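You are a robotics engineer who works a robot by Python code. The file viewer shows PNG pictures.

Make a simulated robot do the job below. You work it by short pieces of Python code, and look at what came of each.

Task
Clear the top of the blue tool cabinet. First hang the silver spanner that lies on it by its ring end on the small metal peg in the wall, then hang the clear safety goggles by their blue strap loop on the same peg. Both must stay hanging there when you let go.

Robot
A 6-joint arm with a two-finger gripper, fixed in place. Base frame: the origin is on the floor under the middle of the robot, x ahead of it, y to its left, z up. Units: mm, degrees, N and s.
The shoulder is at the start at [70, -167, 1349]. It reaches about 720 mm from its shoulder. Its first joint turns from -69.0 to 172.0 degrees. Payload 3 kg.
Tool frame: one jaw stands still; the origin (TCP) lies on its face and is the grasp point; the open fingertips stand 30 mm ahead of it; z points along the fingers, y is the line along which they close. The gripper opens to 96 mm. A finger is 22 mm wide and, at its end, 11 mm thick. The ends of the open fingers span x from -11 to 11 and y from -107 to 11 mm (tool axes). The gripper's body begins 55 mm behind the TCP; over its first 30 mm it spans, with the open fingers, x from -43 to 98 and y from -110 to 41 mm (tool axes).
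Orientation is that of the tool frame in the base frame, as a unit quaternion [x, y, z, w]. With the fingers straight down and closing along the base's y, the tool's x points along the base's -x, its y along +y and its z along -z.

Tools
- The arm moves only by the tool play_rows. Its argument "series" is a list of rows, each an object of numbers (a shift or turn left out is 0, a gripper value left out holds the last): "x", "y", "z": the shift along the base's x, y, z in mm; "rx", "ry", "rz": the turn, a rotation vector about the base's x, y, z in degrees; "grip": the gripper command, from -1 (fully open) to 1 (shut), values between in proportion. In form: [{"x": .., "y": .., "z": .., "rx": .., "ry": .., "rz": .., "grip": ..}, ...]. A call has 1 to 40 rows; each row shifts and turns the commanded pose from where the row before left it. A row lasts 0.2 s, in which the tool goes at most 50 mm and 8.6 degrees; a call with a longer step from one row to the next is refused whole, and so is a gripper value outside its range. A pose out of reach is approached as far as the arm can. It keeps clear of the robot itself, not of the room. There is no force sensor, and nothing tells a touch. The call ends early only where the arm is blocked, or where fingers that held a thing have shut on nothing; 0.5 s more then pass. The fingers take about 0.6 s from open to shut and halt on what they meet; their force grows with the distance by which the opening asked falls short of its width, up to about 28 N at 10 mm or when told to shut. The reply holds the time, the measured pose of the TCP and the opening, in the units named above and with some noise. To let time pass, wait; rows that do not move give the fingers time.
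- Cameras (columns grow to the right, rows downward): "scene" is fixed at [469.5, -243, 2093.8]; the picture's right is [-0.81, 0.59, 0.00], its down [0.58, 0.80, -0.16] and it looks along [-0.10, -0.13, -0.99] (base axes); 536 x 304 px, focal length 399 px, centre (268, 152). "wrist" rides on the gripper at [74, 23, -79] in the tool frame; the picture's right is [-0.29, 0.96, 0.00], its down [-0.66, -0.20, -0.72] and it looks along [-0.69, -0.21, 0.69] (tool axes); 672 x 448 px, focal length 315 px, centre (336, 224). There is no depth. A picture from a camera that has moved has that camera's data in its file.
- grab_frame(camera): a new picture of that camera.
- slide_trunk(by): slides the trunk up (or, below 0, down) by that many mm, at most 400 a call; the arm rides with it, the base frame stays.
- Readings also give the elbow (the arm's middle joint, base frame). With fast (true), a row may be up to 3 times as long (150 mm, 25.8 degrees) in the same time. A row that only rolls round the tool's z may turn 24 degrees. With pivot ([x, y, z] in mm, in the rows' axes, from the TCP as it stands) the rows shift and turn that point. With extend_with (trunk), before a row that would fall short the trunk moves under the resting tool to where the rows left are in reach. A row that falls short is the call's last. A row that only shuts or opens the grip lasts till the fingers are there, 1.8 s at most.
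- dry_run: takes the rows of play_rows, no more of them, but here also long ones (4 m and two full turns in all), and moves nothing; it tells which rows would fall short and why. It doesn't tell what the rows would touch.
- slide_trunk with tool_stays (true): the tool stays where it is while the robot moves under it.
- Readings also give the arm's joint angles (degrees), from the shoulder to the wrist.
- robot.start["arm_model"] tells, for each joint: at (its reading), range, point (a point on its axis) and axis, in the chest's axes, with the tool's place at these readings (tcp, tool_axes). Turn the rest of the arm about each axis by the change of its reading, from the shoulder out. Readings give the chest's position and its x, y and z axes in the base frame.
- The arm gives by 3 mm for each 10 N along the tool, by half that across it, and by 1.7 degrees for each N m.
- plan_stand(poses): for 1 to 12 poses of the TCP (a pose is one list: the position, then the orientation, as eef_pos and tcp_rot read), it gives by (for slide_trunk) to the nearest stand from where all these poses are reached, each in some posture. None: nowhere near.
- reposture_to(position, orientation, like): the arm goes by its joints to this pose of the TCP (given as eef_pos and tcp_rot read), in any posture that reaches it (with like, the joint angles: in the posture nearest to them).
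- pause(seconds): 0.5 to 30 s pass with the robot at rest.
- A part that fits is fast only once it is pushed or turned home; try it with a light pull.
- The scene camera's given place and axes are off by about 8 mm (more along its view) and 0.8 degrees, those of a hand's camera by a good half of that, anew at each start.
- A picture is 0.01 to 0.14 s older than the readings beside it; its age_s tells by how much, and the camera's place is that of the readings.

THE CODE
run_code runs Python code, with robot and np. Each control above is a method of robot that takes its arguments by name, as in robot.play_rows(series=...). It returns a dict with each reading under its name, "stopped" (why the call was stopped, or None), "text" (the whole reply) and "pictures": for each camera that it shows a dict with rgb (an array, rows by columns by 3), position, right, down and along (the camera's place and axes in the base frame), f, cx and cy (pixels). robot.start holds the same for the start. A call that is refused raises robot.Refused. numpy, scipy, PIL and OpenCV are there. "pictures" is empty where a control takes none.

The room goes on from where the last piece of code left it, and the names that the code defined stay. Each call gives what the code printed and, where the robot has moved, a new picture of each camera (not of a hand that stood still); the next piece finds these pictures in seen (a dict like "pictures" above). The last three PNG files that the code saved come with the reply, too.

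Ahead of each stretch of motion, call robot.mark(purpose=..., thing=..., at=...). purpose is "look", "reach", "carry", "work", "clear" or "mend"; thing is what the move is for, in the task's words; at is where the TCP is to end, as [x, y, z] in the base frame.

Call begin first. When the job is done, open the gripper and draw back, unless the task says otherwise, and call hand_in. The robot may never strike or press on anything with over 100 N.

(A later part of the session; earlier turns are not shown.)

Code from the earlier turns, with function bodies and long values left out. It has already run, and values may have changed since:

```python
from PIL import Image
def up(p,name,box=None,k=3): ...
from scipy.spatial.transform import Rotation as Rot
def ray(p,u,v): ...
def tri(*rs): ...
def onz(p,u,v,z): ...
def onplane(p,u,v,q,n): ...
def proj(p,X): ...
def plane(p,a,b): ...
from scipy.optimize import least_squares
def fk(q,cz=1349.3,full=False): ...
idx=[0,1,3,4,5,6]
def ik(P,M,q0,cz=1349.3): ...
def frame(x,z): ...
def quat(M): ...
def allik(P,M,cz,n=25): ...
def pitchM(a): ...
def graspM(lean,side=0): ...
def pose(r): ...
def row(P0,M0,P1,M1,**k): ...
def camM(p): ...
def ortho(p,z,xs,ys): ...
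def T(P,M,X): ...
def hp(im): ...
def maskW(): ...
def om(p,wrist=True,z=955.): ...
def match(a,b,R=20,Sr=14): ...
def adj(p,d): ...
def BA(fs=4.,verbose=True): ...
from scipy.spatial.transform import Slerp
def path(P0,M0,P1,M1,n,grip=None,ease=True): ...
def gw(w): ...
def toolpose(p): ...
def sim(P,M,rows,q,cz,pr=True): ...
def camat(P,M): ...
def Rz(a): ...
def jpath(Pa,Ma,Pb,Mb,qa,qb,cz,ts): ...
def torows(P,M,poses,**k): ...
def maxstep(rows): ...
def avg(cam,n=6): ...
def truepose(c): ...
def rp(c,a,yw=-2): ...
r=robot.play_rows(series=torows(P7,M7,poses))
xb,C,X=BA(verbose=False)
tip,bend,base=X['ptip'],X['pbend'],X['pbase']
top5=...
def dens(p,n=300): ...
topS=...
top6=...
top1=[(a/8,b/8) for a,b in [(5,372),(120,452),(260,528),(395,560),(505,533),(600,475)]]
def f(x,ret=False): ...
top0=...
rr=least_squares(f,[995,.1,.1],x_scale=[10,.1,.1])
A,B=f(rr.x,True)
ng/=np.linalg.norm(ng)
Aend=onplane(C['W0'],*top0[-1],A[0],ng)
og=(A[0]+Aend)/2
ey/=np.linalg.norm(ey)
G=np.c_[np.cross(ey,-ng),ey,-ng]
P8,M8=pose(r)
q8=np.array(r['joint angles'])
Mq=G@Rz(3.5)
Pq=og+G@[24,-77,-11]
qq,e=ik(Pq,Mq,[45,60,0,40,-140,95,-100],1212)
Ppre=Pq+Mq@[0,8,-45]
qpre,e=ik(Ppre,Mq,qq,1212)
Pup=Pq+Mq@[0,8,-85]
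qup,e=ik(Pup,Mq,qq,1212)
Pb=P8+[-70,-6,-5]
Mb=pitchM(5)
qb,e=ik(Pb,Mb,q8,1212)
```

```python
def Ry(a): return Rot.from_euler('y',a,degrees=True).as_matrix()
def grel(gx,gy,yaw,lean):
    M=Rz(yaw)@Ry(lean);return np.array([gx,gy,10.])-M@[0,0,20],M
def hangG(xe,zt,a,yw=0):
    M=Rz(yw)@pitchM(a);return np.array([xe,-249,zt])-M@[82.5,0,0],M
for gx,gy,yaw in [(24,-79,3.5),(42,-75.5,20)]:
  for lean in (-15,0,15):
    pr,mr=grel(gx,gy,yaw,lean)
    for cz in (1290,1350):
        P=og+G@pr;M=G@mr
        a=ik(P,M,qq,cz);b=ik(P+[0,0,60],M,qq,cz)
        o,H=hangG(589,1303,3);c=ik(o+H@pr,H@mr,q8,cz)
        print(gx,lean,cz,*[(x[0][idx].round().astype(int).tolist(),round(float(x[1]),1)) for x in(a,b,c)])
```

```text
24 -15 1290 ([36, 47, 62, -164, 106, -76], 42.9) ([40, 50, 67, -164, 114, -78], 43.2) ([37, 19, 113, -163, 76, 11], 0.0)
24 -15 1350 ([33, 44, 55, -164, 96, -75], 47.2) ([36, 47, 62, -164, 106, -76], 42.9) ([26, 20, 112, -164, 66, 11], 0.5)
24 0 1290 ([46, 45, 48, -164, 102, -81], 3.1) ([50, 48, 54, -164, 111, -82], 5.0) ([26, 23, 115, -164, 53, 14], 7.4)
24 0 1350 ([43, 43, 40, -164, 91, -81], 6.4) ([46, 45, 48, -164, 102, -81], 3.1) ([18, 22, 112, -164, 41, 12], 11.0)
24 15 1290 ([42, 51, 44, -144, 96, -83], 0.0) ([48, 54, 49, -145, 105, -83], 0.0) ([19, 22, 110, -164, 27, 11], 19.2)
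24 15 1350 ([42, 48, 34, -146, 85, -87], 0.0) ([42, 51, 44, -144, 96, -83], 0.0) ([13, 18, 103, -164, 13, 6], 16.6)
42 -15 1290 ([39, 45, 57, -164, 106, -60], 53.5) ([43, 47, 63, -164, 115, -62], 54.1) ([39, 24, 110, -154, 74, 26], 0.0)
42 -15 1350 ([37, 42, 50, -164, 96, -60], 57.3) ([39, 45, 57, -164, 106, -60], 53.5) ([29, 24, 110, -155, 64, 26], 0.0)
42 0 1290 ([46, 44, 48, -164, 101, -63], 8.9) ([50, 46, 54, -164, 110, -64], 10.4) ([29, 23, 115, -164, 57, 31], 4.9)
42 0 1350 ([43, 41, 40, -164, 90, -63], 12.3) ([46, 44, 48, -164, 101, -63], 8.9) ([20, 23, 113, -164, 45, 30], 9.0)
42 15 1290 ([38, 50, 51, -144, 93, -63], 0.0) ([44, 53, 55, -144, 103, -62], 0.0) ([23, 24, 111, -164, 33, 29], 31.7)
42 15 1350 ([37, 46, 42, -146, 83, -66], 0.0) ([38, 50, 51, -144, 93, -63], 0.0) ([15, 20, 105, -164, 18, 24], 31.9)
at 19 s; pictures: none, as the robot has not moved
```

```python
fm=lambda x:(x[0][idx].round().astype(int).tolist(),round(float(x[1]),1))
for lean in (3,6,9):
    pr,mr=grel(24,-79,3.5,lean)
    for cz in (1212,1290):
        P=og+G@pr;M=G@mr
        print('lean',lean,cz,fm(ik(P,M,qq,cz)),fm(ik(P+[0,0,60],M,qq,cz)))
        for yw in (0,4,8):
            o,H=hangG(589,1303,4,yw);print('     ',yw,fm(ik(o+H@pr,H@mr,q8,cz)))
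```

```text
lean 3 1212 ([53, 48, 52, -164, 113, -84], 0.0) ([60, 50, 52, -164, 115, -86], 21.1)
      0 ([39, 21, 116, -164, 64, 13], 4.2)
      4 ([38, 25, 116, -159, 62, 13], 0.0)
      8 ([37, 29, 115, -151, 59, 12], 0.0)
lean 3 1290 ([46, 46, 46, -161, 101, -82], 0.0) ([51, 48, 51, -163, 110, -83], 0.0)
      0 ([25, 23, 115, -164, 50, 14], 9.3)
      4 ([24, 25, 116, -162, 49, 14], 0.0)
      8 ([23, 30, 115, -154, 46, 13], 0.0)
lean 6 1212 ([53, 50, 51, -159, 112, -83], 0.0) ([62, 50, 49, -164, 115, -87], 16.1)
      0 ([37, 22, 116, -164, 60, 14], 6.4)
      4 ([36, 25, 116, -160, 58, 14], 0.0)
      8 ([35, 29, 115, -152, 55, 13], 0.0)
lean 6 1290 ([45, 48, 46, -157, 100, -82], 0.0) ([50, 50, 51, -158, 109, -83], 0.0)
      0 ([23, 24, 115, -164, 45, 14], 12.0)
      4 ([22, 24, 116, -163, 44, 15], 0.0)
      8 ([21, 29, 115, -155, 41, 13], 0.0)
lean 9 1212 ([52, 51, 51, -155, 110, -83], 0.0) ([63, 51, 48, -162, 115, -87], 12.5)
      0 ([35, 23, 116, -164, 55, 14], 8.8)
      4 ([34, 25, 117, -161, 53, 15], 0.0)
      8 ([33, 29, 116, -154, 50, 14], 0.0)
lean 9 1290 ([44, 49, 45, -153, 98, -82], 0.0) ([49, 51, 50, -154, 108, -83], 0.0)
      0 ([22, 24, 114, -164, 40, 14], 14.6)
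      4 ([21, 25, 115, -164, 39, 15], 1.8)
      8 ([20, 29, 115, -157, 36, 14], 0.0)
at 19 s; pictures: none, as the robot has not moved
```

```python
Pb=P8+[-70,-10,-6]
robot.mark(purpose="clear",thing="silver spanner",at=Pb.tolist())
rows=[dict(grip=gw(20)),dict(grip=gw(38),y=-2),dict(x=-4,y=-2),dict(x=-14,y=-1),dict(x=-24,y=-1,z=-2,ry=1.5),dict(x=-20,y=-2,z=-2,ry=2),dict(x=-8,y=-2,z=-2,ry=1.5)]
r=robot.play_rows(series=rows);print(r['text'])
W9=avg('wrist',2);up(W9,'a.png',(150,0,450,300),3)
S9=avg('scene');up(S9,'b.png',(183,215,263,285),12)
```

```text
t: 21.7
eef_pos: [538.6, -264.8, 1248.2]
tcp_rot: [0.737, 0.001, 0.676, -0.002]
gripper_width: 38.1
joint angles: [34.2, 57.6, 0.0, 115.7, -140.2, 56.3, 25.9]
elbow: [172.4, -386.3, 1113.2]
joints allow a turn about the tool's z of: [140.0, -190.0]
trunk travel left (down, up): [-792.0, 148.0]
chest position: [1.2, -3.3, 1212.0]
chest axes: [[1.0, 0.0, -0.0006], [0.0, 1.0, 0.0023], [0.0006, -0.0023, 1.0]]
at 22 s; pictures: scene, wrist, a.png, b.png
```

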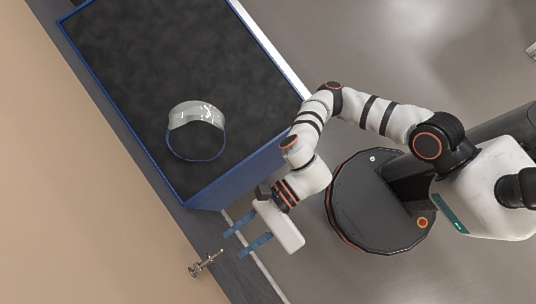

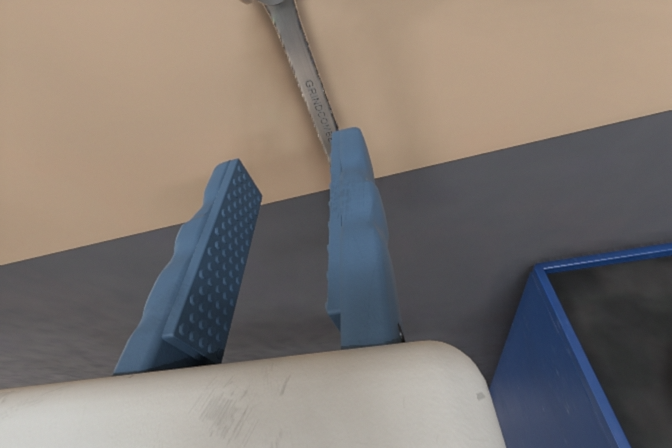

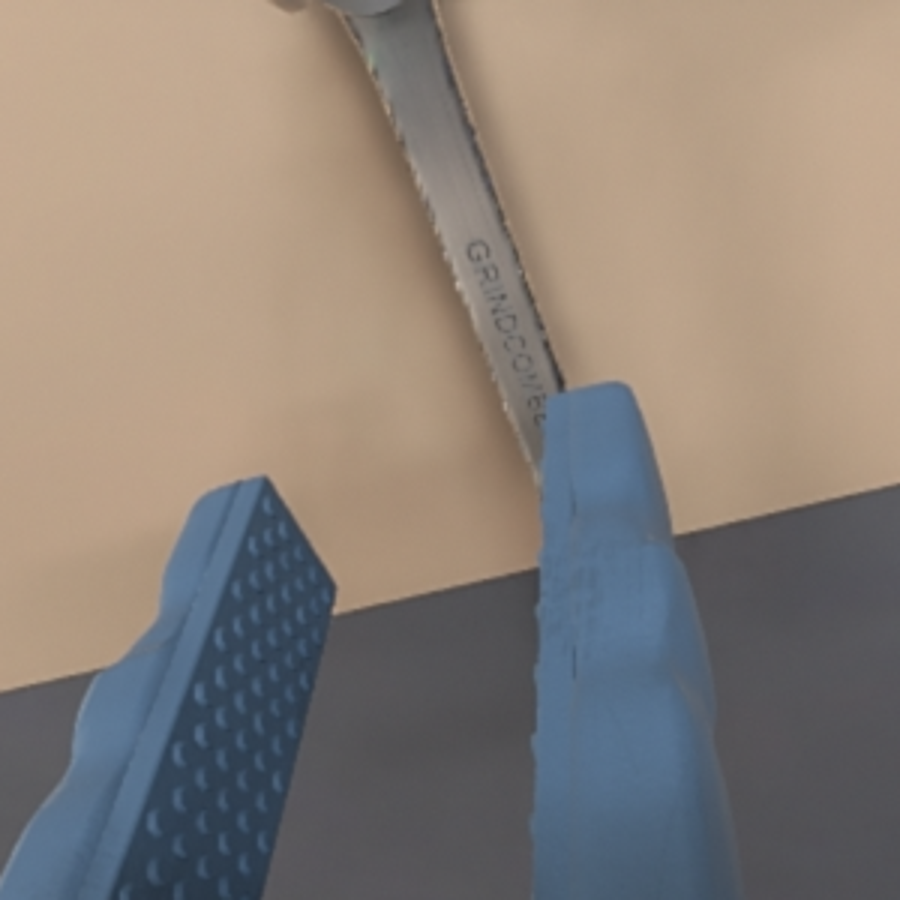

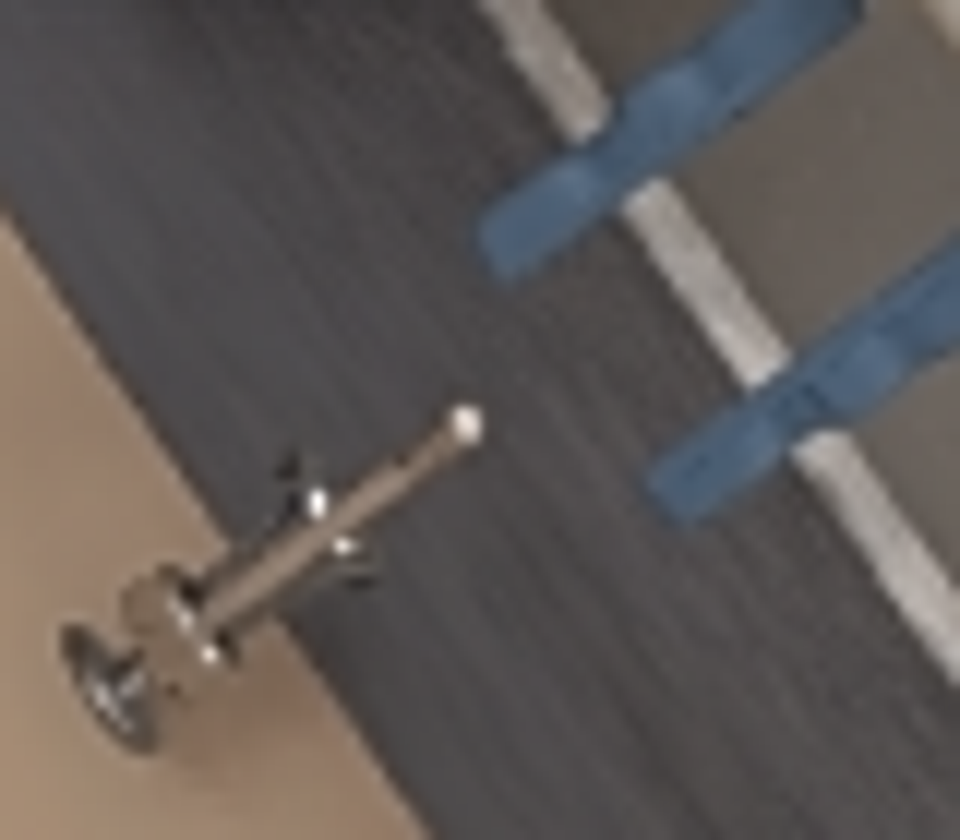

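```python
P9,M9=pose(r);q9=np.array(r['joint angles']);cz=1282
pr,mr=grel(24,-79,3.5,4)
Pq=og+G@pr;Mq=G@mr
Ppre=Pq+Mq@[0,12,-42];Pup=Pq+Mq@[0,12,-68]
qa,e=ik(P9,M9,q9,cz);qup,e2=ik(Pup,Mq,qq,cz);print(qa,e,qup,e2)
ts=np.cumsum([.35,.7]+[1]*11+[.8]);ts/=ts[-1]
poses=[]
for t in ts:
    p,m=fk(qa+(qup-qa)*t,cz);poses.append((p+np.array([-42,0,8])*np.sin(np.pi*t**.7),m))
poses+=[(Pq+Mq@[0,12,-51],Mq),(Ppre,Mq)]
obs=np.vstack([np.linspace(tip,bend,4),np.linspace(bend,base,8),np.linspace([634,-249,1297],[634,-249,1135],12)])
def boxd(P,M,lo,hi):
    Q=(obs-P)@M;return np.linalg.norm(np.maximum(np.maximum(np.array(lo)-Q,Q-hi),0),axis=1).min()
print([(round(boxd(p,m,[-43,-110,-150],[105,50,-50])),round(boxd(p,m,[-14,-60,-55],[14,20,30]))) for p,m in poses])
rows=torows(P9,M9,poses);print(maxstep(rows));_=sim(P9,M9,rows,qa,cz)
```

```text
[  19.4   61.2    0.   117.8 -148.7   44.3   35.5] 7.970184703679255e-12 [  55.1   47.     0.    49.  -164.   110.2  -83.6] 5.274625297975907
[(85, 50), (77, 60), (56, 79), (38, 109), (55, 143), (80, 174), (97, 200), (110, 219), (126, 235), (140, 247), (152, 256), (159, 264), (163, 269), (163, 269), (163, 271), (164, 273)]
(np.float64(40.1434611735173), np.float64(11.088288224841486))
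[ 533.3 -279.4 1247.8] [  18.4   66.     0.   118.6 -149.4   45.7   38.3] 0.0
[ 530.3 -308.2 1244.6] [  17.9   71.     0.   117.6 -149.4   48.6   37.6] 0.0
[ 527.5 -347.6 1237.1] [  17.7   74.8    0.   114.3 -147.9   52.6   32.1] 0.0
[ 524.1 -383.9 1226.7] [  18.3   75.9    0.   110.  -145.8   57.1   23.5] 0.0
[ 519.7 -416.5 1213.8] [  20.    74.7    0.   105.1 -144.3   62.2   12.9] 0.0
[ 514.2 -444.5 1198.8] [  22.5   72.1    0.    99.8 -143.8   68.     1.3] 0.0
[ 507.9 -467.4 1182.1] [  25.8   68.7    0.    94.3 -144.4   74.1  -10.4] 0.0
[ 501.  -485.  1164.4] [  29.6   65.1    0.    88.6 -146.1   80.3  -21.9] 0.0
[ 493.8 -497.  1146.4] [  33.6   61.5    0.    82.6 -148.4   86.4  -33.1] 0.0
[ 486.4 -503.5 1128.7] [  37.7   58.1    0.    76.4 -151.2   92.1  -44.1] 0.0
[ 479.1 -504.8 1112.2] [  42.    54.8    0.    69.8 -154.3   97.4  -54.8] 0.0
[ 472.  -501.1 1097.5] [  46.5   51.9    0.    62.9 -157.7  102.4  -65.2] 0.0
[ 465.1 -493.1 1085.2] [  51.1   49.1    0.    55.5 -161.1  106.9  -75.5] 0.0
[ 459.8 -484.  1077.5] [  55.1   47.     0.    49.  -164.   110.2  -83.6] 0.0
[ 461.1 -487.8 1061.4] [  54.    46.7    0.    47.  -164.   107.6  -83.7] 3.4
[ 460.2 -489.2 1052.5] [  53.5   46.5    0.    45.9 -164.   106.1  -83.7] 2.7
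at 22 s; pictures: none, as the robot has not moved
```

```python
pr,mr=grel(24,-79,3.5,6)
Pq=og+G@pr;Mq=G@mr
Ppre=Pq+Mq@[0,12,-38];Pup=Pq+Mq@[-2,12,-64]
qup,e2=ik(Pup,Mq@Ry(3),qq,cz);print(qup,e2)
ts=np.cumsum([.35,.7]+[1]*15+[.8]);ts/=ts[-1]
poses=[]
for t in ts:
    p,m=fk(qa+(qup-qa)*t,cz);poses.append((p+np.array([-48,0,8])*np.sin(np.pi*t**.7),m))
poses+=[(Pq+Mq@[0,12,-47],Mq@Ry(1)),(Ppre,Mq)]
print([(round(boxd(p,m,[-43,-110,-150],[105,50,-50]))) for p,m in poses])
robot.mark(purpose="reach",thing="clear safety goggles",at=Pq.tolist())
r=robot.slide_trunk(by=70,tool_stays=True);print(r['text'])
P9,M9=pose(r)
rows=torows(P9,M9,poses,grip=gw(34));print(maxstep(rows));o=sim(P9,M9,rows,qa,cz,False);print(o[-1])
d=robot.dry_run(series=rows+[row(Ppre,Mq,Pq,Mq)]);print(d['text'])
if d['text'].startswith('every row'):
    r=robot.play_rows(series=rows);print(r['text'])
    W10=avg('wrist');up(W10,'a.png',k=2);print(toolpose(W10)[0],Ppre)
```

```text
[  55.9   48.6    0.    45.3 -159.7  107.9  -84.7] 4.3126215438539e-11
[86, 83, 71, 52, 42, 53, 74, 91, 103, 114, 126, 137, 148, 157, 164, 168, 171, 172, 173, 172]
t: 23.4
eef_pos: [539.0, -264.7, 1247.7]
tcp_rot: [0.737, 0.001, 0.676, -0.002]
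gripper_width: 38.1
joint angles: [18.9, 60.9, 0.0, 118.5, -149.8, 44.6, 36.2]
elbow: [135.7, -398.7, 1166.9]
trunk travel left (down, up): [-862.0, 78.0]
chest position: [0.4, -3.1, 1285.1]
chest axes: [[1.0, 0.0, -0.0005], [0.0, 1.0, 0.0022], [0.0005, -0.0022, 1.0]]
(np.float64(32.00171597204706), np.float64(8.446569497183024))
(array([  53.9,   47. ,    0. ,   43.8, -162.5,  104.8,  -84.4]), np.float64(1.2087975251937545e-13))
every row is in reach
t: 27.8
eef_pos: [458.1, -490.1, 1048.8]
tcp_rot: [0.907, 0.413, -0.063, 0.044]
gripper_width: 33.9
joint angles: [51.9, 47.3, 0.0, 46.4, -161.0, 105.7, -83.4]
elbow: [226.2, -360.7, 1195.8]
joints allow a turn about the tool's z of: [250.0, -80.0]
trunk travel left (down, up): [-862.0, 78.0]
chest position: [1.3, -2.0, 1284.7]
chest axes: [[1.0, 0.0, -0.001], [0.0, 1.0, 0.0028], [0.001, -0.0028, 1.0]]
[ 457.7 -488.7 1049.3] [ 458.5 -491.4 1048.9]
at 28 s; pictures: scene, wrist, a.png
```

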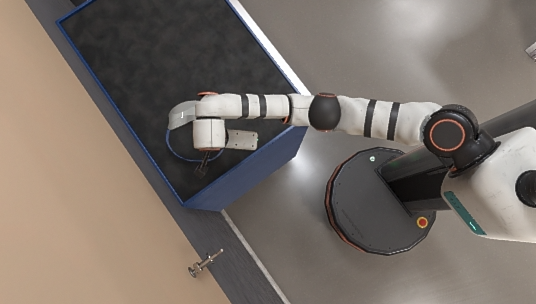

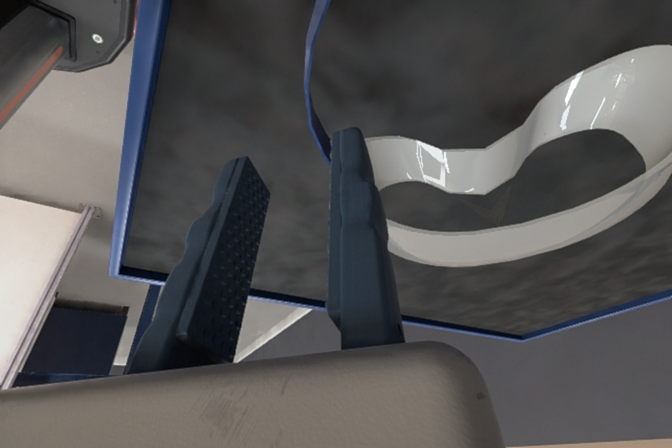

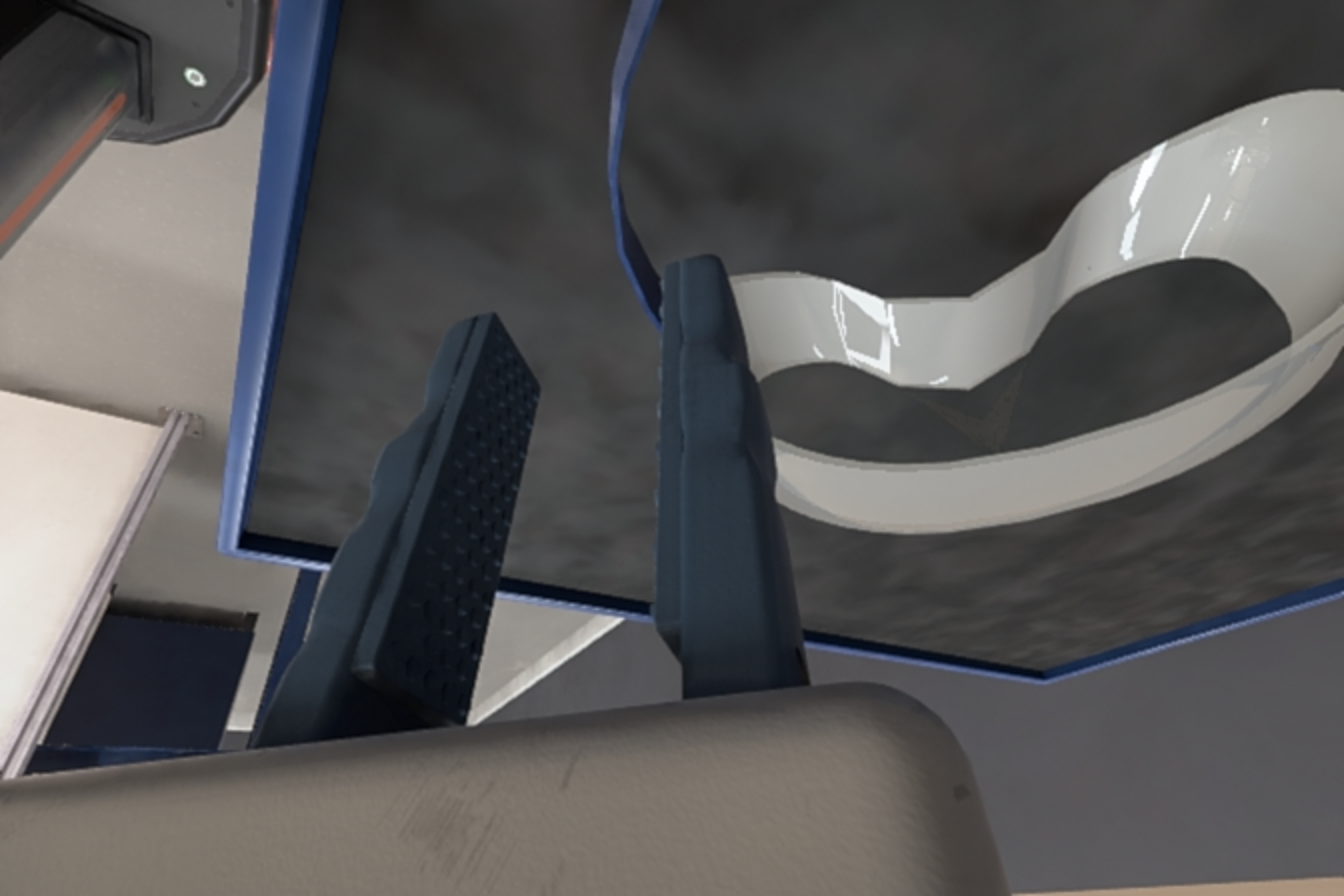

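```python
from PIL import ImageDraw
def over(p,c,curves,name,box,k):
    im=Image.fromarray(np.clip(np.array(p['rgb'])*1.5,0,255).astype(np.uint8)).crop(box);im=im.resize((im.width*k,im.height*k),Image.BICUBIC);d=ImageDraw.Draw(im)
    for cv,col in curves:
        for a in cv:
            uv=(proj(c,a)-box[:2])*k;d.ellipse([uv[0]-2,uv[1]-2,uv[0]+2,uv[1]+2],fill=col)
    im.save(name)
c10=adj(W10,xb[:6]);P10,M10=toolpose(W10)
over(W10,c10,[(A[::25],'red'),(A[::25]+G[:,2]*22,'yellow')],'a.png',(260,0,400,190),6)
up({'rgb':np.clip(W10['rgb']*1.8,0,255)},'b.png',(260,0,400,190),6)
for uv in [(329,0),(313,45),(307,90),(310,125),(328,160)]:
    a=onplane(c10,*uv,og,ng);print(T(og,G,a),T(P10,M10,a))
```

```text
[ 70.1 -56.    0. ] [46.7 10.8 53.6]
[ 59.3 -66.6   0. ] [35.3  0.8 52.5]
[ 45.  -75.3   0. ] [20.7 -7.1 50.9]
[ 30.9 -80.1  -0. ] [  6.3 -11.   49.4]
[ 12.1 -78.9  -0. ] [-12.2  -8.7  47.5]
at 28 s; pictures: a.png, b.png
```

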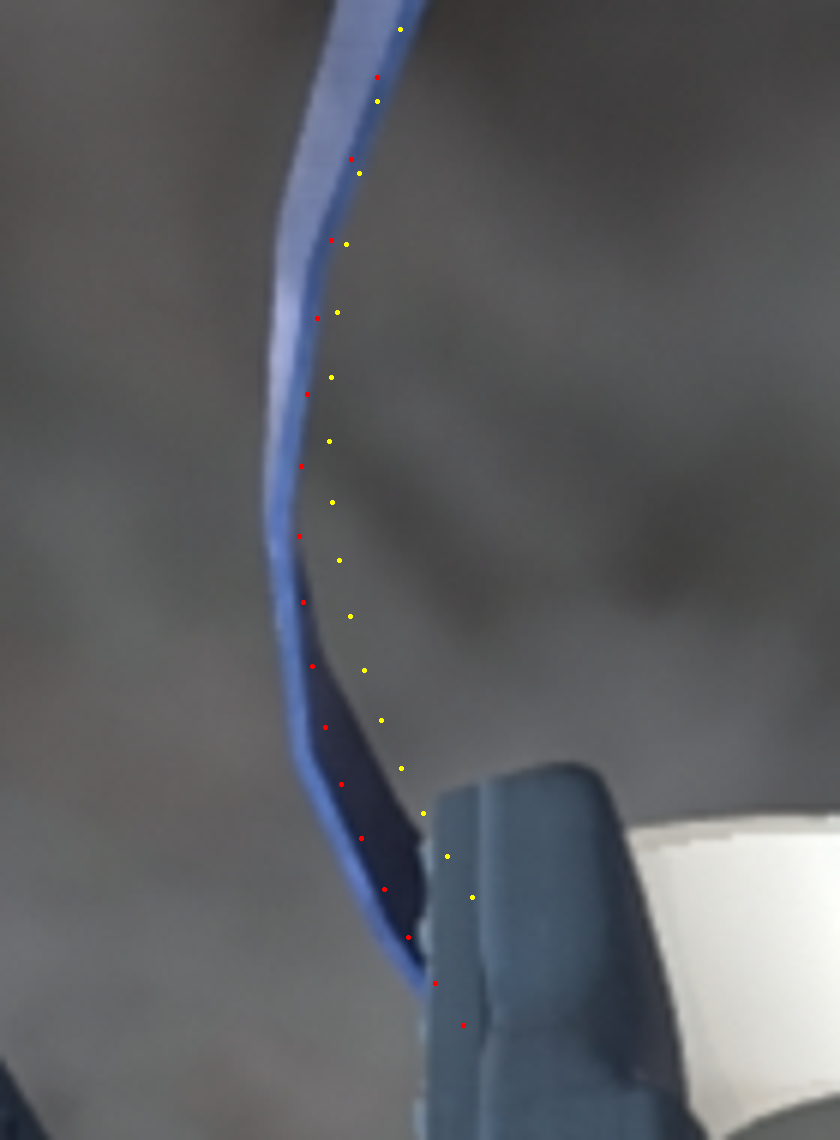

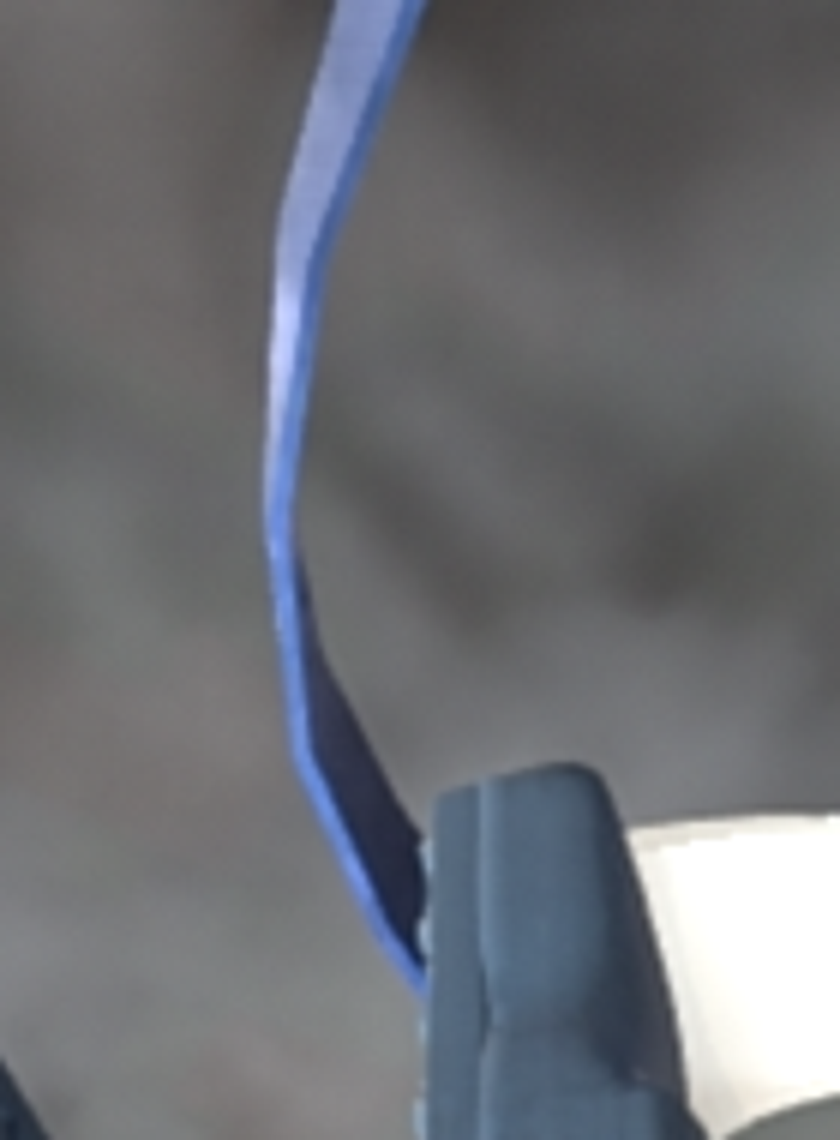

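```python
pr,mr=grel(22,-77.5,-2.5,6)
pr=pr+[0,0,2]
Pq=og+G@pr;Mq=G@mr
sl=Slerp([0,1],Rot.from_matrix([M10,Mq]))
poses=[(Pq+Mq@[0,8,-33],sl(.25).as_matrix()),(Pq+Mq@[0,6,-21],sl(.65).as_matrix()),(Pq+Mq@[0,4,-9],sl(.95).as_matrix()),(Pq+Mq@[0,2,-2],Mq),(Pq,Mq)]
rows=torows(P10,M10,poses);rows[3]['grip']=gw(22);rows[4]['grip']=gw(14);rows+=[dict(x=0),dict(grip=1)]
print(T(P10,M10,Pq));_=sim(P10,M10,rows[:5],r['joint angles'],1285)
d=robot.dry_run(series=rows);print(d['text'])
if d['text'].startswith('every row'):
    robot.mark(purpose="reach",thing="clear safety goggles",at=Pq.tolist())
    r=robot.play_rows(series=rows);print(r['text'])
    W11=avg('wrist');up(W11,'a.png',k=2);print(toolpose(W11)[0],Pq)
```

```text
[-3.6 -7.7 40.4]
[ 455.8 -492.  1042.3] [  52.6   47.2    0.    43.4 -161.6  103.7  -85.8] 0.0
[ 453.1 -492.4 1030.4] [  50.9   47.2    0.    43.1 -160.7  102.2  -87.9] 0.0
[ 450.5 -492.8 1018.5] [  49.3   47.2    0.    42.7 -159.8  100.7  -89.3] 0.0
[ 448.3 -492.5 1011.6] [  48.    47.3    0.    43.  -158.9   99.9  -89.3] 0.0
[ 446.5 -491.6 1009.6] [  46.9   47.5    0.    43.9 -158.1  100.   -88.9] 0.0
every row is in reach
t: 29.5
eef_pos: [444.4, -492.8, 1008.8]
tcp_rot: [0.886, 0.458, -0.067, 0.042]
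gripper_width: 4.5
joint angles: [45.1, 48.1, 0.0, 46.8, -157.0, 100.7, -87.6]
elbow: [214.1, -363.6, 1179.8]
joints allow a turn about the tool's z of: [260.0, -80.0]
trunk travel left (down, up): [-862.0, 78.0]
chest position: [1.2, -2.0, 1284.7]
chest axes: [[1.0, 0.0, -0.0008], [0.0, 1.0, 0.0028], [0.0008, -0.0028, 1.0]]
[ 444.6 -491.9 1009.3] [ 446.5 -491.6 1009.6]
at 30 s; pictures: scene, wrist, a.png
```

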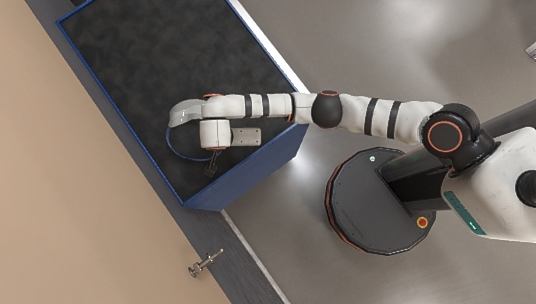

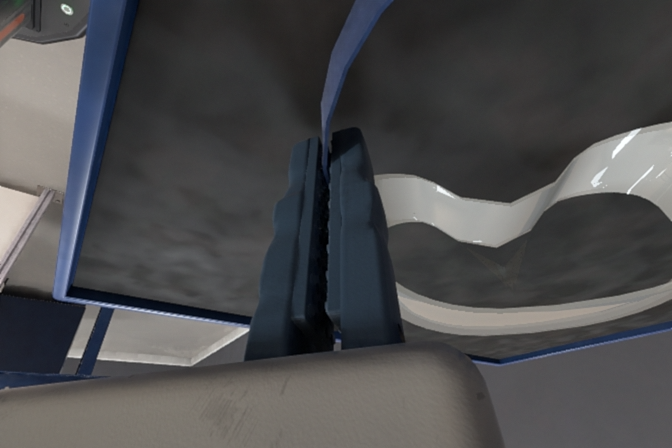

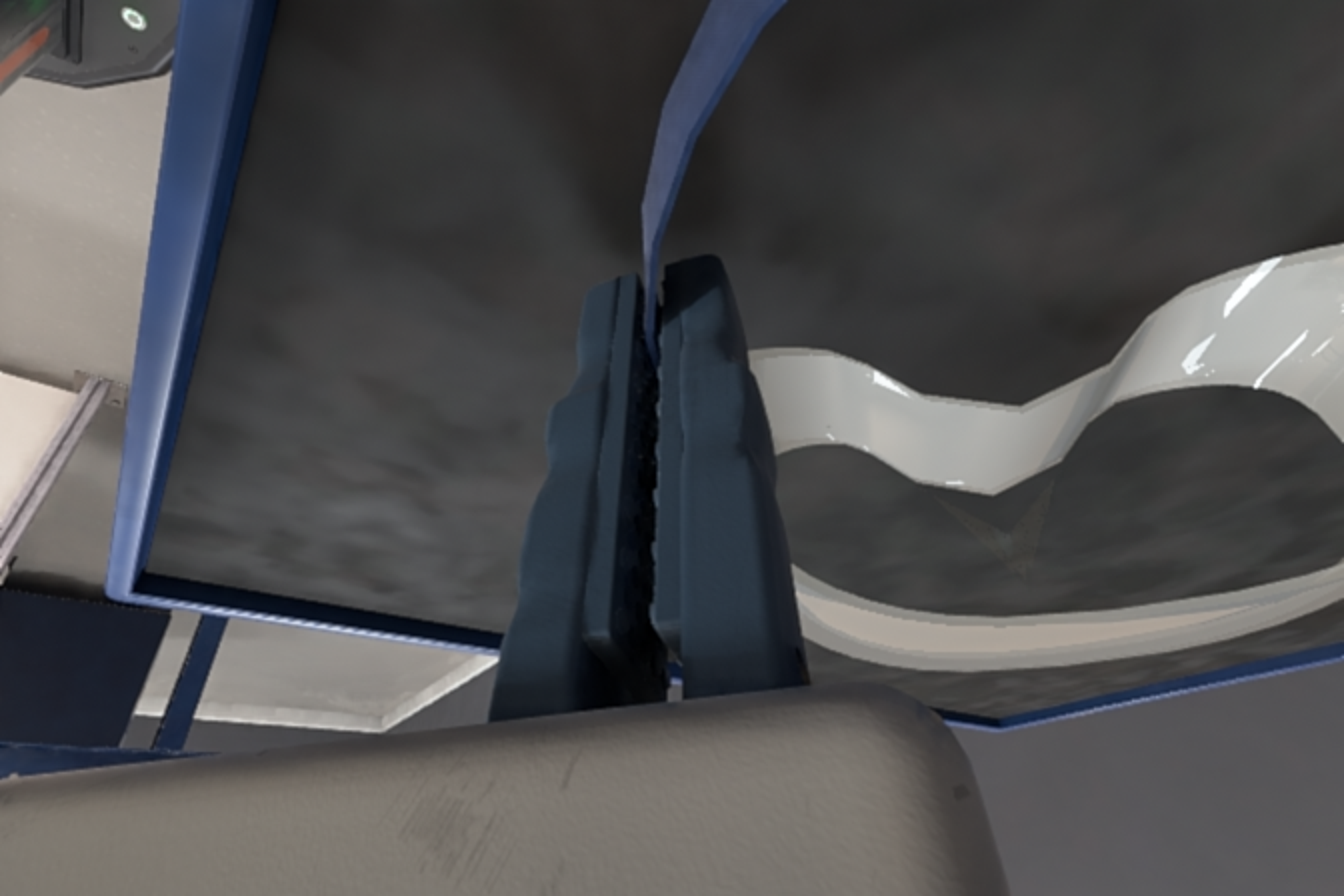

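```python
P11,M11=pose(r);q11=np.array(r['joint angles']);cz=1285
pr=T(og,G,P11);mr=G.T@M11
GP=np.vstack([[T(og,G,a)+[0,0,h] for a in A[::60] for h in (0,22)],[[x,y,z] for x,y in[(-82,0),(-75,40),(-75,-40),(-45,78),(-45,-78),(0,78),(0,-78),(-20,40),(-20,-40)] for z in(-25,50)]])
GT=(GP-pr)@mr
o,H=hangG(528,1345,8,4);Ph=o+H@pr;Mh=H@mr
qh,e=ik(Ph,Mh,q8,cz);print(Ph,qh,e)
Pl=P11+[-6,4,55];Ml=M11@Ry(3);ql,e=ik(Pl,Ml,q11,cz);print(ql,e)
ts=np.cumsum([.8]+[1]*15+[.8,.55,.3]);ts/=ts[-1]
poses=[(P11+[0,0,8],M11),(P11+[-2,1,28],M11@Ry(1)),(Pl,Ml)]
for t in ts:
    p,m=fk(ql+(qh-ql)*t,cz);poses.append((p+np.array([-35,0,8])*np.sin(np.pi*t),m))
rows=torows(P11,M11,poses);print(maxstep(rows));oo=sim(P11,M11,rows,q11,cz,False)
for (p,m),(q,e) in zip(poses,oo):
    Q=GT@m.T+p;print(p,q[idx],round(e,1),'maxx',Q[:,0].max().round(),'minz',Q[:,2].min().round(),'d',np.linalg.norm(Q[:,None]-obs[None],axis=2).min().round(),round(boxd(p,m,[-43,-110,-150],[105,50,-50])))
print(robot.dry_run(series=rows)['text'])
```

```text
[ 507.1 -171.9 1282. ] [  25.8   39.4    0.   132.1 -157.1   63.9   23.6] 5.980900370188382e-13
[  47.1   52.2    0.    52.2 -151.8  108.5  -87.5] 2.0294123324314232e-13
(np.float64(29.084248132822673), np.float64(7.768035637282911))
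[ 444.4 -492.8 1016.8] [  46.2   48.3   46.1 -157.4  101.2  -88.4] 0.0 maxx 581.0 minz 967.0 d 290.0 181
[ 442.4 -491.8 1036.8] [  46.6   49.9   48.8 -155.4  104.4  -88.2] 0.0 maxx 579.0 minz 986.0 d 280.0 184
[ 438.4 -488.8 1063.8] [  47.1   52.2   52.2 -151.8  108.5  -87.5] 0.0 maxx 576.0 minz 1012.0 d 267.0 189
[ 446.4 -485.1 1070. ] [  44.6   52.7   57.5 -150.2  106.9  -81.7] 0.0 maxx 581.0 minz 1019.0 d 260.0 180
[ 456.3 -478.8 1078.7] [  41.7   53.4   63.9 -148.5  104.7  -74.4] 0.0 maxx 587.0 minz 1028.0 d 250.0 167
[ 466.  -470.3 1088.3] [  39.2   54.1   69.9 -147.1  102.3  -67.1] 0.0 maxx 593.0 minz 1038.0 d 238.0 153
[ 475.5 -459.9 1098.9] [  37.    54.7   75.6 -146.    99.8  -59.8] 0.0 maxx 597.0 minz 1049.0 d 224.0 137
[ 484.7 -447.3 1110.1] [  35.1   55.3   81.1 -145.2   97.2  -52.5] 0.0 maxx 601.0 minz 1060.0 d 209.0 120
[ 493.5 -432.8 1122.1] [  33.4   55.7   86.3 -144.8   94.6  -45.3] 0.0 maxx 603.0 minz 1070.0 d 194.0 104
[ 501.8 -416.4 1134.6] [  32.1   55.9   91.3 -144.8   91.9  -38.1] 0.0 maxx 604.0 minz 1078.0 d 178.0 91
[ 509.4 -398.2 1147.7] [  31.1   55.8   96.1 -145.1   89.4  -31.2] 0.0 maxx 604.0 minz 1087.0 d 161.0 82
[ 516.1 -378.4 1161.1] [  30.3   55.4  100.6 -145.8   86.8  -24.4] 0.0 maxx 603.0 minz 1097.0 d 143.0 72
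[ 521.8 -357.2 1174.8] [  29.7   54.7  104.9 -146.9   84.4  -17.8] 0.0 maxx 601.0 minz 1107.0 d 124.0 59
[ 526.3 -334.6 1188.7] [  29.3   53.5  109.1 -148.2   82.   -11.5] 0.0 maxx 598.0 minz 1117.0 d 105.0 44
[ 529.2 -311.1 1202.8] [  28.9   52.1  113.  -149.6   79.6   -5.5] 0.0 maxx 594.0 minz 1126.0 d 86.0 34
[ 530.5 -286.9 1217. ] [  28.6   50.3  116.7 -151.2   77.1    0.3] 0.0 maxx 589.0 minz 1134.0 d 62.0 45
[ 529.8 -262.1 1231.2] [  28.2   48.2  120.2 -152.7   74.6    5.8] 0.0 maxx 583.0 minz 1142.0 d 40.0 64
[ 526.9 -237.1 1245.3] [  27.8   45.9  123.6 -154.2   71.9   11. ] 0.0 maxx 575.0 minz 1151.0 d 18.0 82
[ 521.6 -212.2 1259.3] [  27.2   43.5  126.9 -155.5   69.1   15.9] 0.0 maxx 571.0 minz 1162.0 d 13.0 96
[ 515.5 -192.5 1270.4] [  26.5   41.5  129.4 -156.4   66.6   19.7] 0.0 maxx 571.0 minz 1168.0 d 28.0 106
[ 510.3 -179.1 1278. ] [  26.1   40.1  131.2 -156.9   64.9   22.2] 0.0 maxx 571.0 minz 1172.0 d 37.0 114
[ 507.1 -171.9 1282. ] [  25.8   39.4  132.1 -157.1   63.9   23.6] 0.0 maxx 571.0 minz 1175.0 d 41.0 118
every row is in reach
at 30 s; pictures: scene, wrist
```

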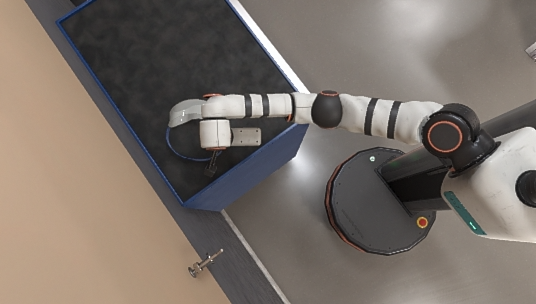

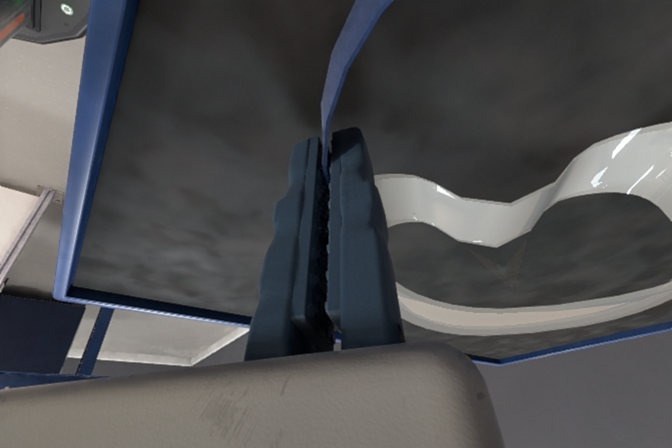

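```python
poses=[(P11+[0,0,8],M11),(P11+[-2,1,28],M11@Ry(1)),(Pl,Ml)]
for t in ts:
    p,m=fk(ql+(qh-ql)*t,cz);poses.append((p+np.array([-58,0,10])*np.sin(np.pi*t**1.3),m))
rows=torows(P11,M11,poses);print(maxstep(rows));oo=sim(P11,M11,rows,q11,cz,False)
for (p,m),(q,e) in zip(poses,oo):
    Q=GT@m.T+p;print(p,q[idx],round(e,1),'maxx',Q[:,0].max().round(),'d',np.linalg.norm(Q[:,None]-obs[None],axis=2).min().round(),round(boxd(p,m,[-43,-110,-150],[105,50,-50])))
print(robot.dry_run(series=rows)['text'])
o,H=hangG(589,1303,4,4)
robot.mark(purpose="carry",thing="clear safety goggles",at=(o+H@pr).tolist())
r=robot.play_rows(series=rows[:3]);print(r['text'])
W12=avg('wrist');S12=avg('scene')
```

```text
(np.float64(28.534413493762873), np.float64(7.768035637282911))
[ 444.4 -492.8 1016.8] [  46.2   48.3   46.1 -157.4  101.2  -88.4] 0.0 maxx 581.0 d 290.0 181
[ 442.4 -491.8 1036.8] [  46.6   49.9   48.8 -155.4  104.4  -88.2] 0.0 maxx 579.0 d 280.0 184
[ 438.4 -488.8 1063.8] [  47.1   52.2   52.2 -151.8  108.5  -87.5] 0.0 maxx 576.0 d 267.0 189
[ 448.1 -485.1 1069.4] [  45.1   52.3   57.  -150.8  106.7  -81.9] 0.0 maxx 583.0 d 260.0 179
[ 457.9 -478.8 1077.8] [  42.2   53.    63.4 -149.1  104.5  -74.6] 0.0 maxx 588.0 d 250.0 167
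[ 466.2 -470.3 1087.3] [  39.2   54.    69.8 -147.2  102.2  -67.1] 0.0 maxx 593.0 d 238.0 153
[ 473.3 -459.9 1098. ] [  36.2   55.3   76.2 -145.2   99.6  -59.3] 0.0 maxx 595.0 d 225.0 138
[ 479.2 -447.3 1109.6] [  33.4   56.8   82.4 -143.4   96.8  -51.4] 0.0 maxx 595.0 d 212.0 123
[ 484.2 -432.8 1122. ] [  30.9   58.5   88.4 -141.7   93.9  -43.2] 0.0 maxx 594.0 d 198.0 110
[ 488.5 -416.4 1135.1] [  28.6   60.2   94.2 -140.5   90.9  -35. ] 0.0 maxx 591.0 d 184.0 101
[ 492.1 -398.2 1148.7] [  26.8   61.8   99.7 -139.8   87.8  -26.8] 0.0 maxx 587.0 d 169.0 95
[ 495.4 -378.4 1162.7] [  25.5   62.9  104.9 -139.8   84.9  -18.7] 0.0 maxx 582.0 d 154.0 87
[ 498.4 -357.2 1176.9] [  24.8   63.4  109.8 -140.5   82.3  -11.1] 0.0 maxx 577.0 d 136.0 74
[ 501.2 -334.6 1191.2] [  24.6   63.   114.2 -142.    80.1   -4. ] 0.0 maxx 573.0 d 118.0 60
[ 503.9 -311.1 1205.5] [  24.8   61.6  118.3 -144.    78.1    2.4] 0.0 maxx 569.0 d 94.0 58
[ 506.4 -286.9 1219.7] [  25.3   59.1  121.8 -146.5   76.4    7.8] 0.0 maxx 565.0 d 71.0 68
[ 508.5 -262.1 1233.7] [  25.8   55.7  124.9 -149.2   74.6   12.4] 0.0 maxx 562.0 d 47.0 85
[ 510.  -237.1 1247.3] [  26.2   51.6  127.4 -151.9   72.4   16.3] 0.0 maxx 559.0 d 27.0 99
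[ 510.3 -212.2 1260.7] [  26.3   47.1  129.5 -154.3   69.7   19.4] 0.0 maxx 560.0 d 23.0 108
[ 509.5 -192.5 1271.2] [  26.1   43.4  130.8 -155.9   67.1   21.6] 0.0 maxx 565.0 d 33.0 113
[ 508.1 -179.1 1278.2] [  25.9   40.8  131.7 -156.8   65.1   22.9] 0.0 maxx 569.0 d 38.0 116
[ 507.1 -171.9 1282. ] [  25.8   39.4  132.1 -157.1   63.9   23.6] 0.0 maxx 571.0 d 41.0 118
every row is in reach
t: 30.6
eef_pos: [441.0, -490.4, 1066.3]
tcp_rot: [0.887, 0.458, -0.044, 0.029]
gripper_width: 9.1
joint angles: [48.0, 51.9, 0.0, 52.0, -152.5, 109.0, -87.6]
elbow: [208.6, -374.4, 1194.6]
joints allow a turn about the tool's z of: [260.0, -80.0]
trunk travel left (down, up): [-862.0, 78.0]
chest position: [0.4, -3.5, 1285.2]
chest axes: [[1.0, 0.0, -0.0004], [0.0, 1.0, 0.0028], [0.0004, -0.0028, 1.0]]
at 31 s; pictures: scene, wrist
```

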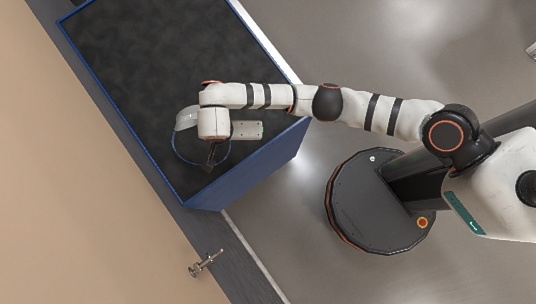

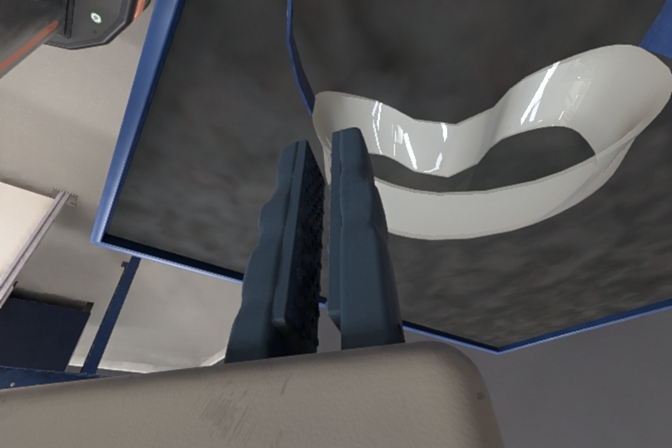

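```python
W12b=avg('wrist');S12b=avg('scene')
print(np.abs(W12b['rgb']-W12['rgb']).max(),rows[:3])
up({'rgb':np.clip(W12b['rgb']*1.6,0,255)},'a.png',(240,40,420,260),5)
up(S12b,'b.png',(150,70,280,190),8)
up({'rgb':np.clip(W12b['rgb']*1.3,0,255)},'c.png',k=2)
```

```text
59.5 [{'x': 0.0, 'y': 0.0, 'z': 8.0, 'rx': 0.0, 'ry': 0.0, 'rz': 0.0}, {'x': -2.0, 'y': 1.0, 'z': 20.0, 'rx': 0.8163770100887803, 'ry': -0.5773721220403732, 'rz': 0.013038791704003296}, {'x': -4.0, 'y': 3.0, 'z': 27.0, 'rx': 1.6327540201775603, 'ry': -1.1547442440807463, 'rz': 0.026077583408008722}]
at 31 s; pictures: a.png, b.png, c.png
```

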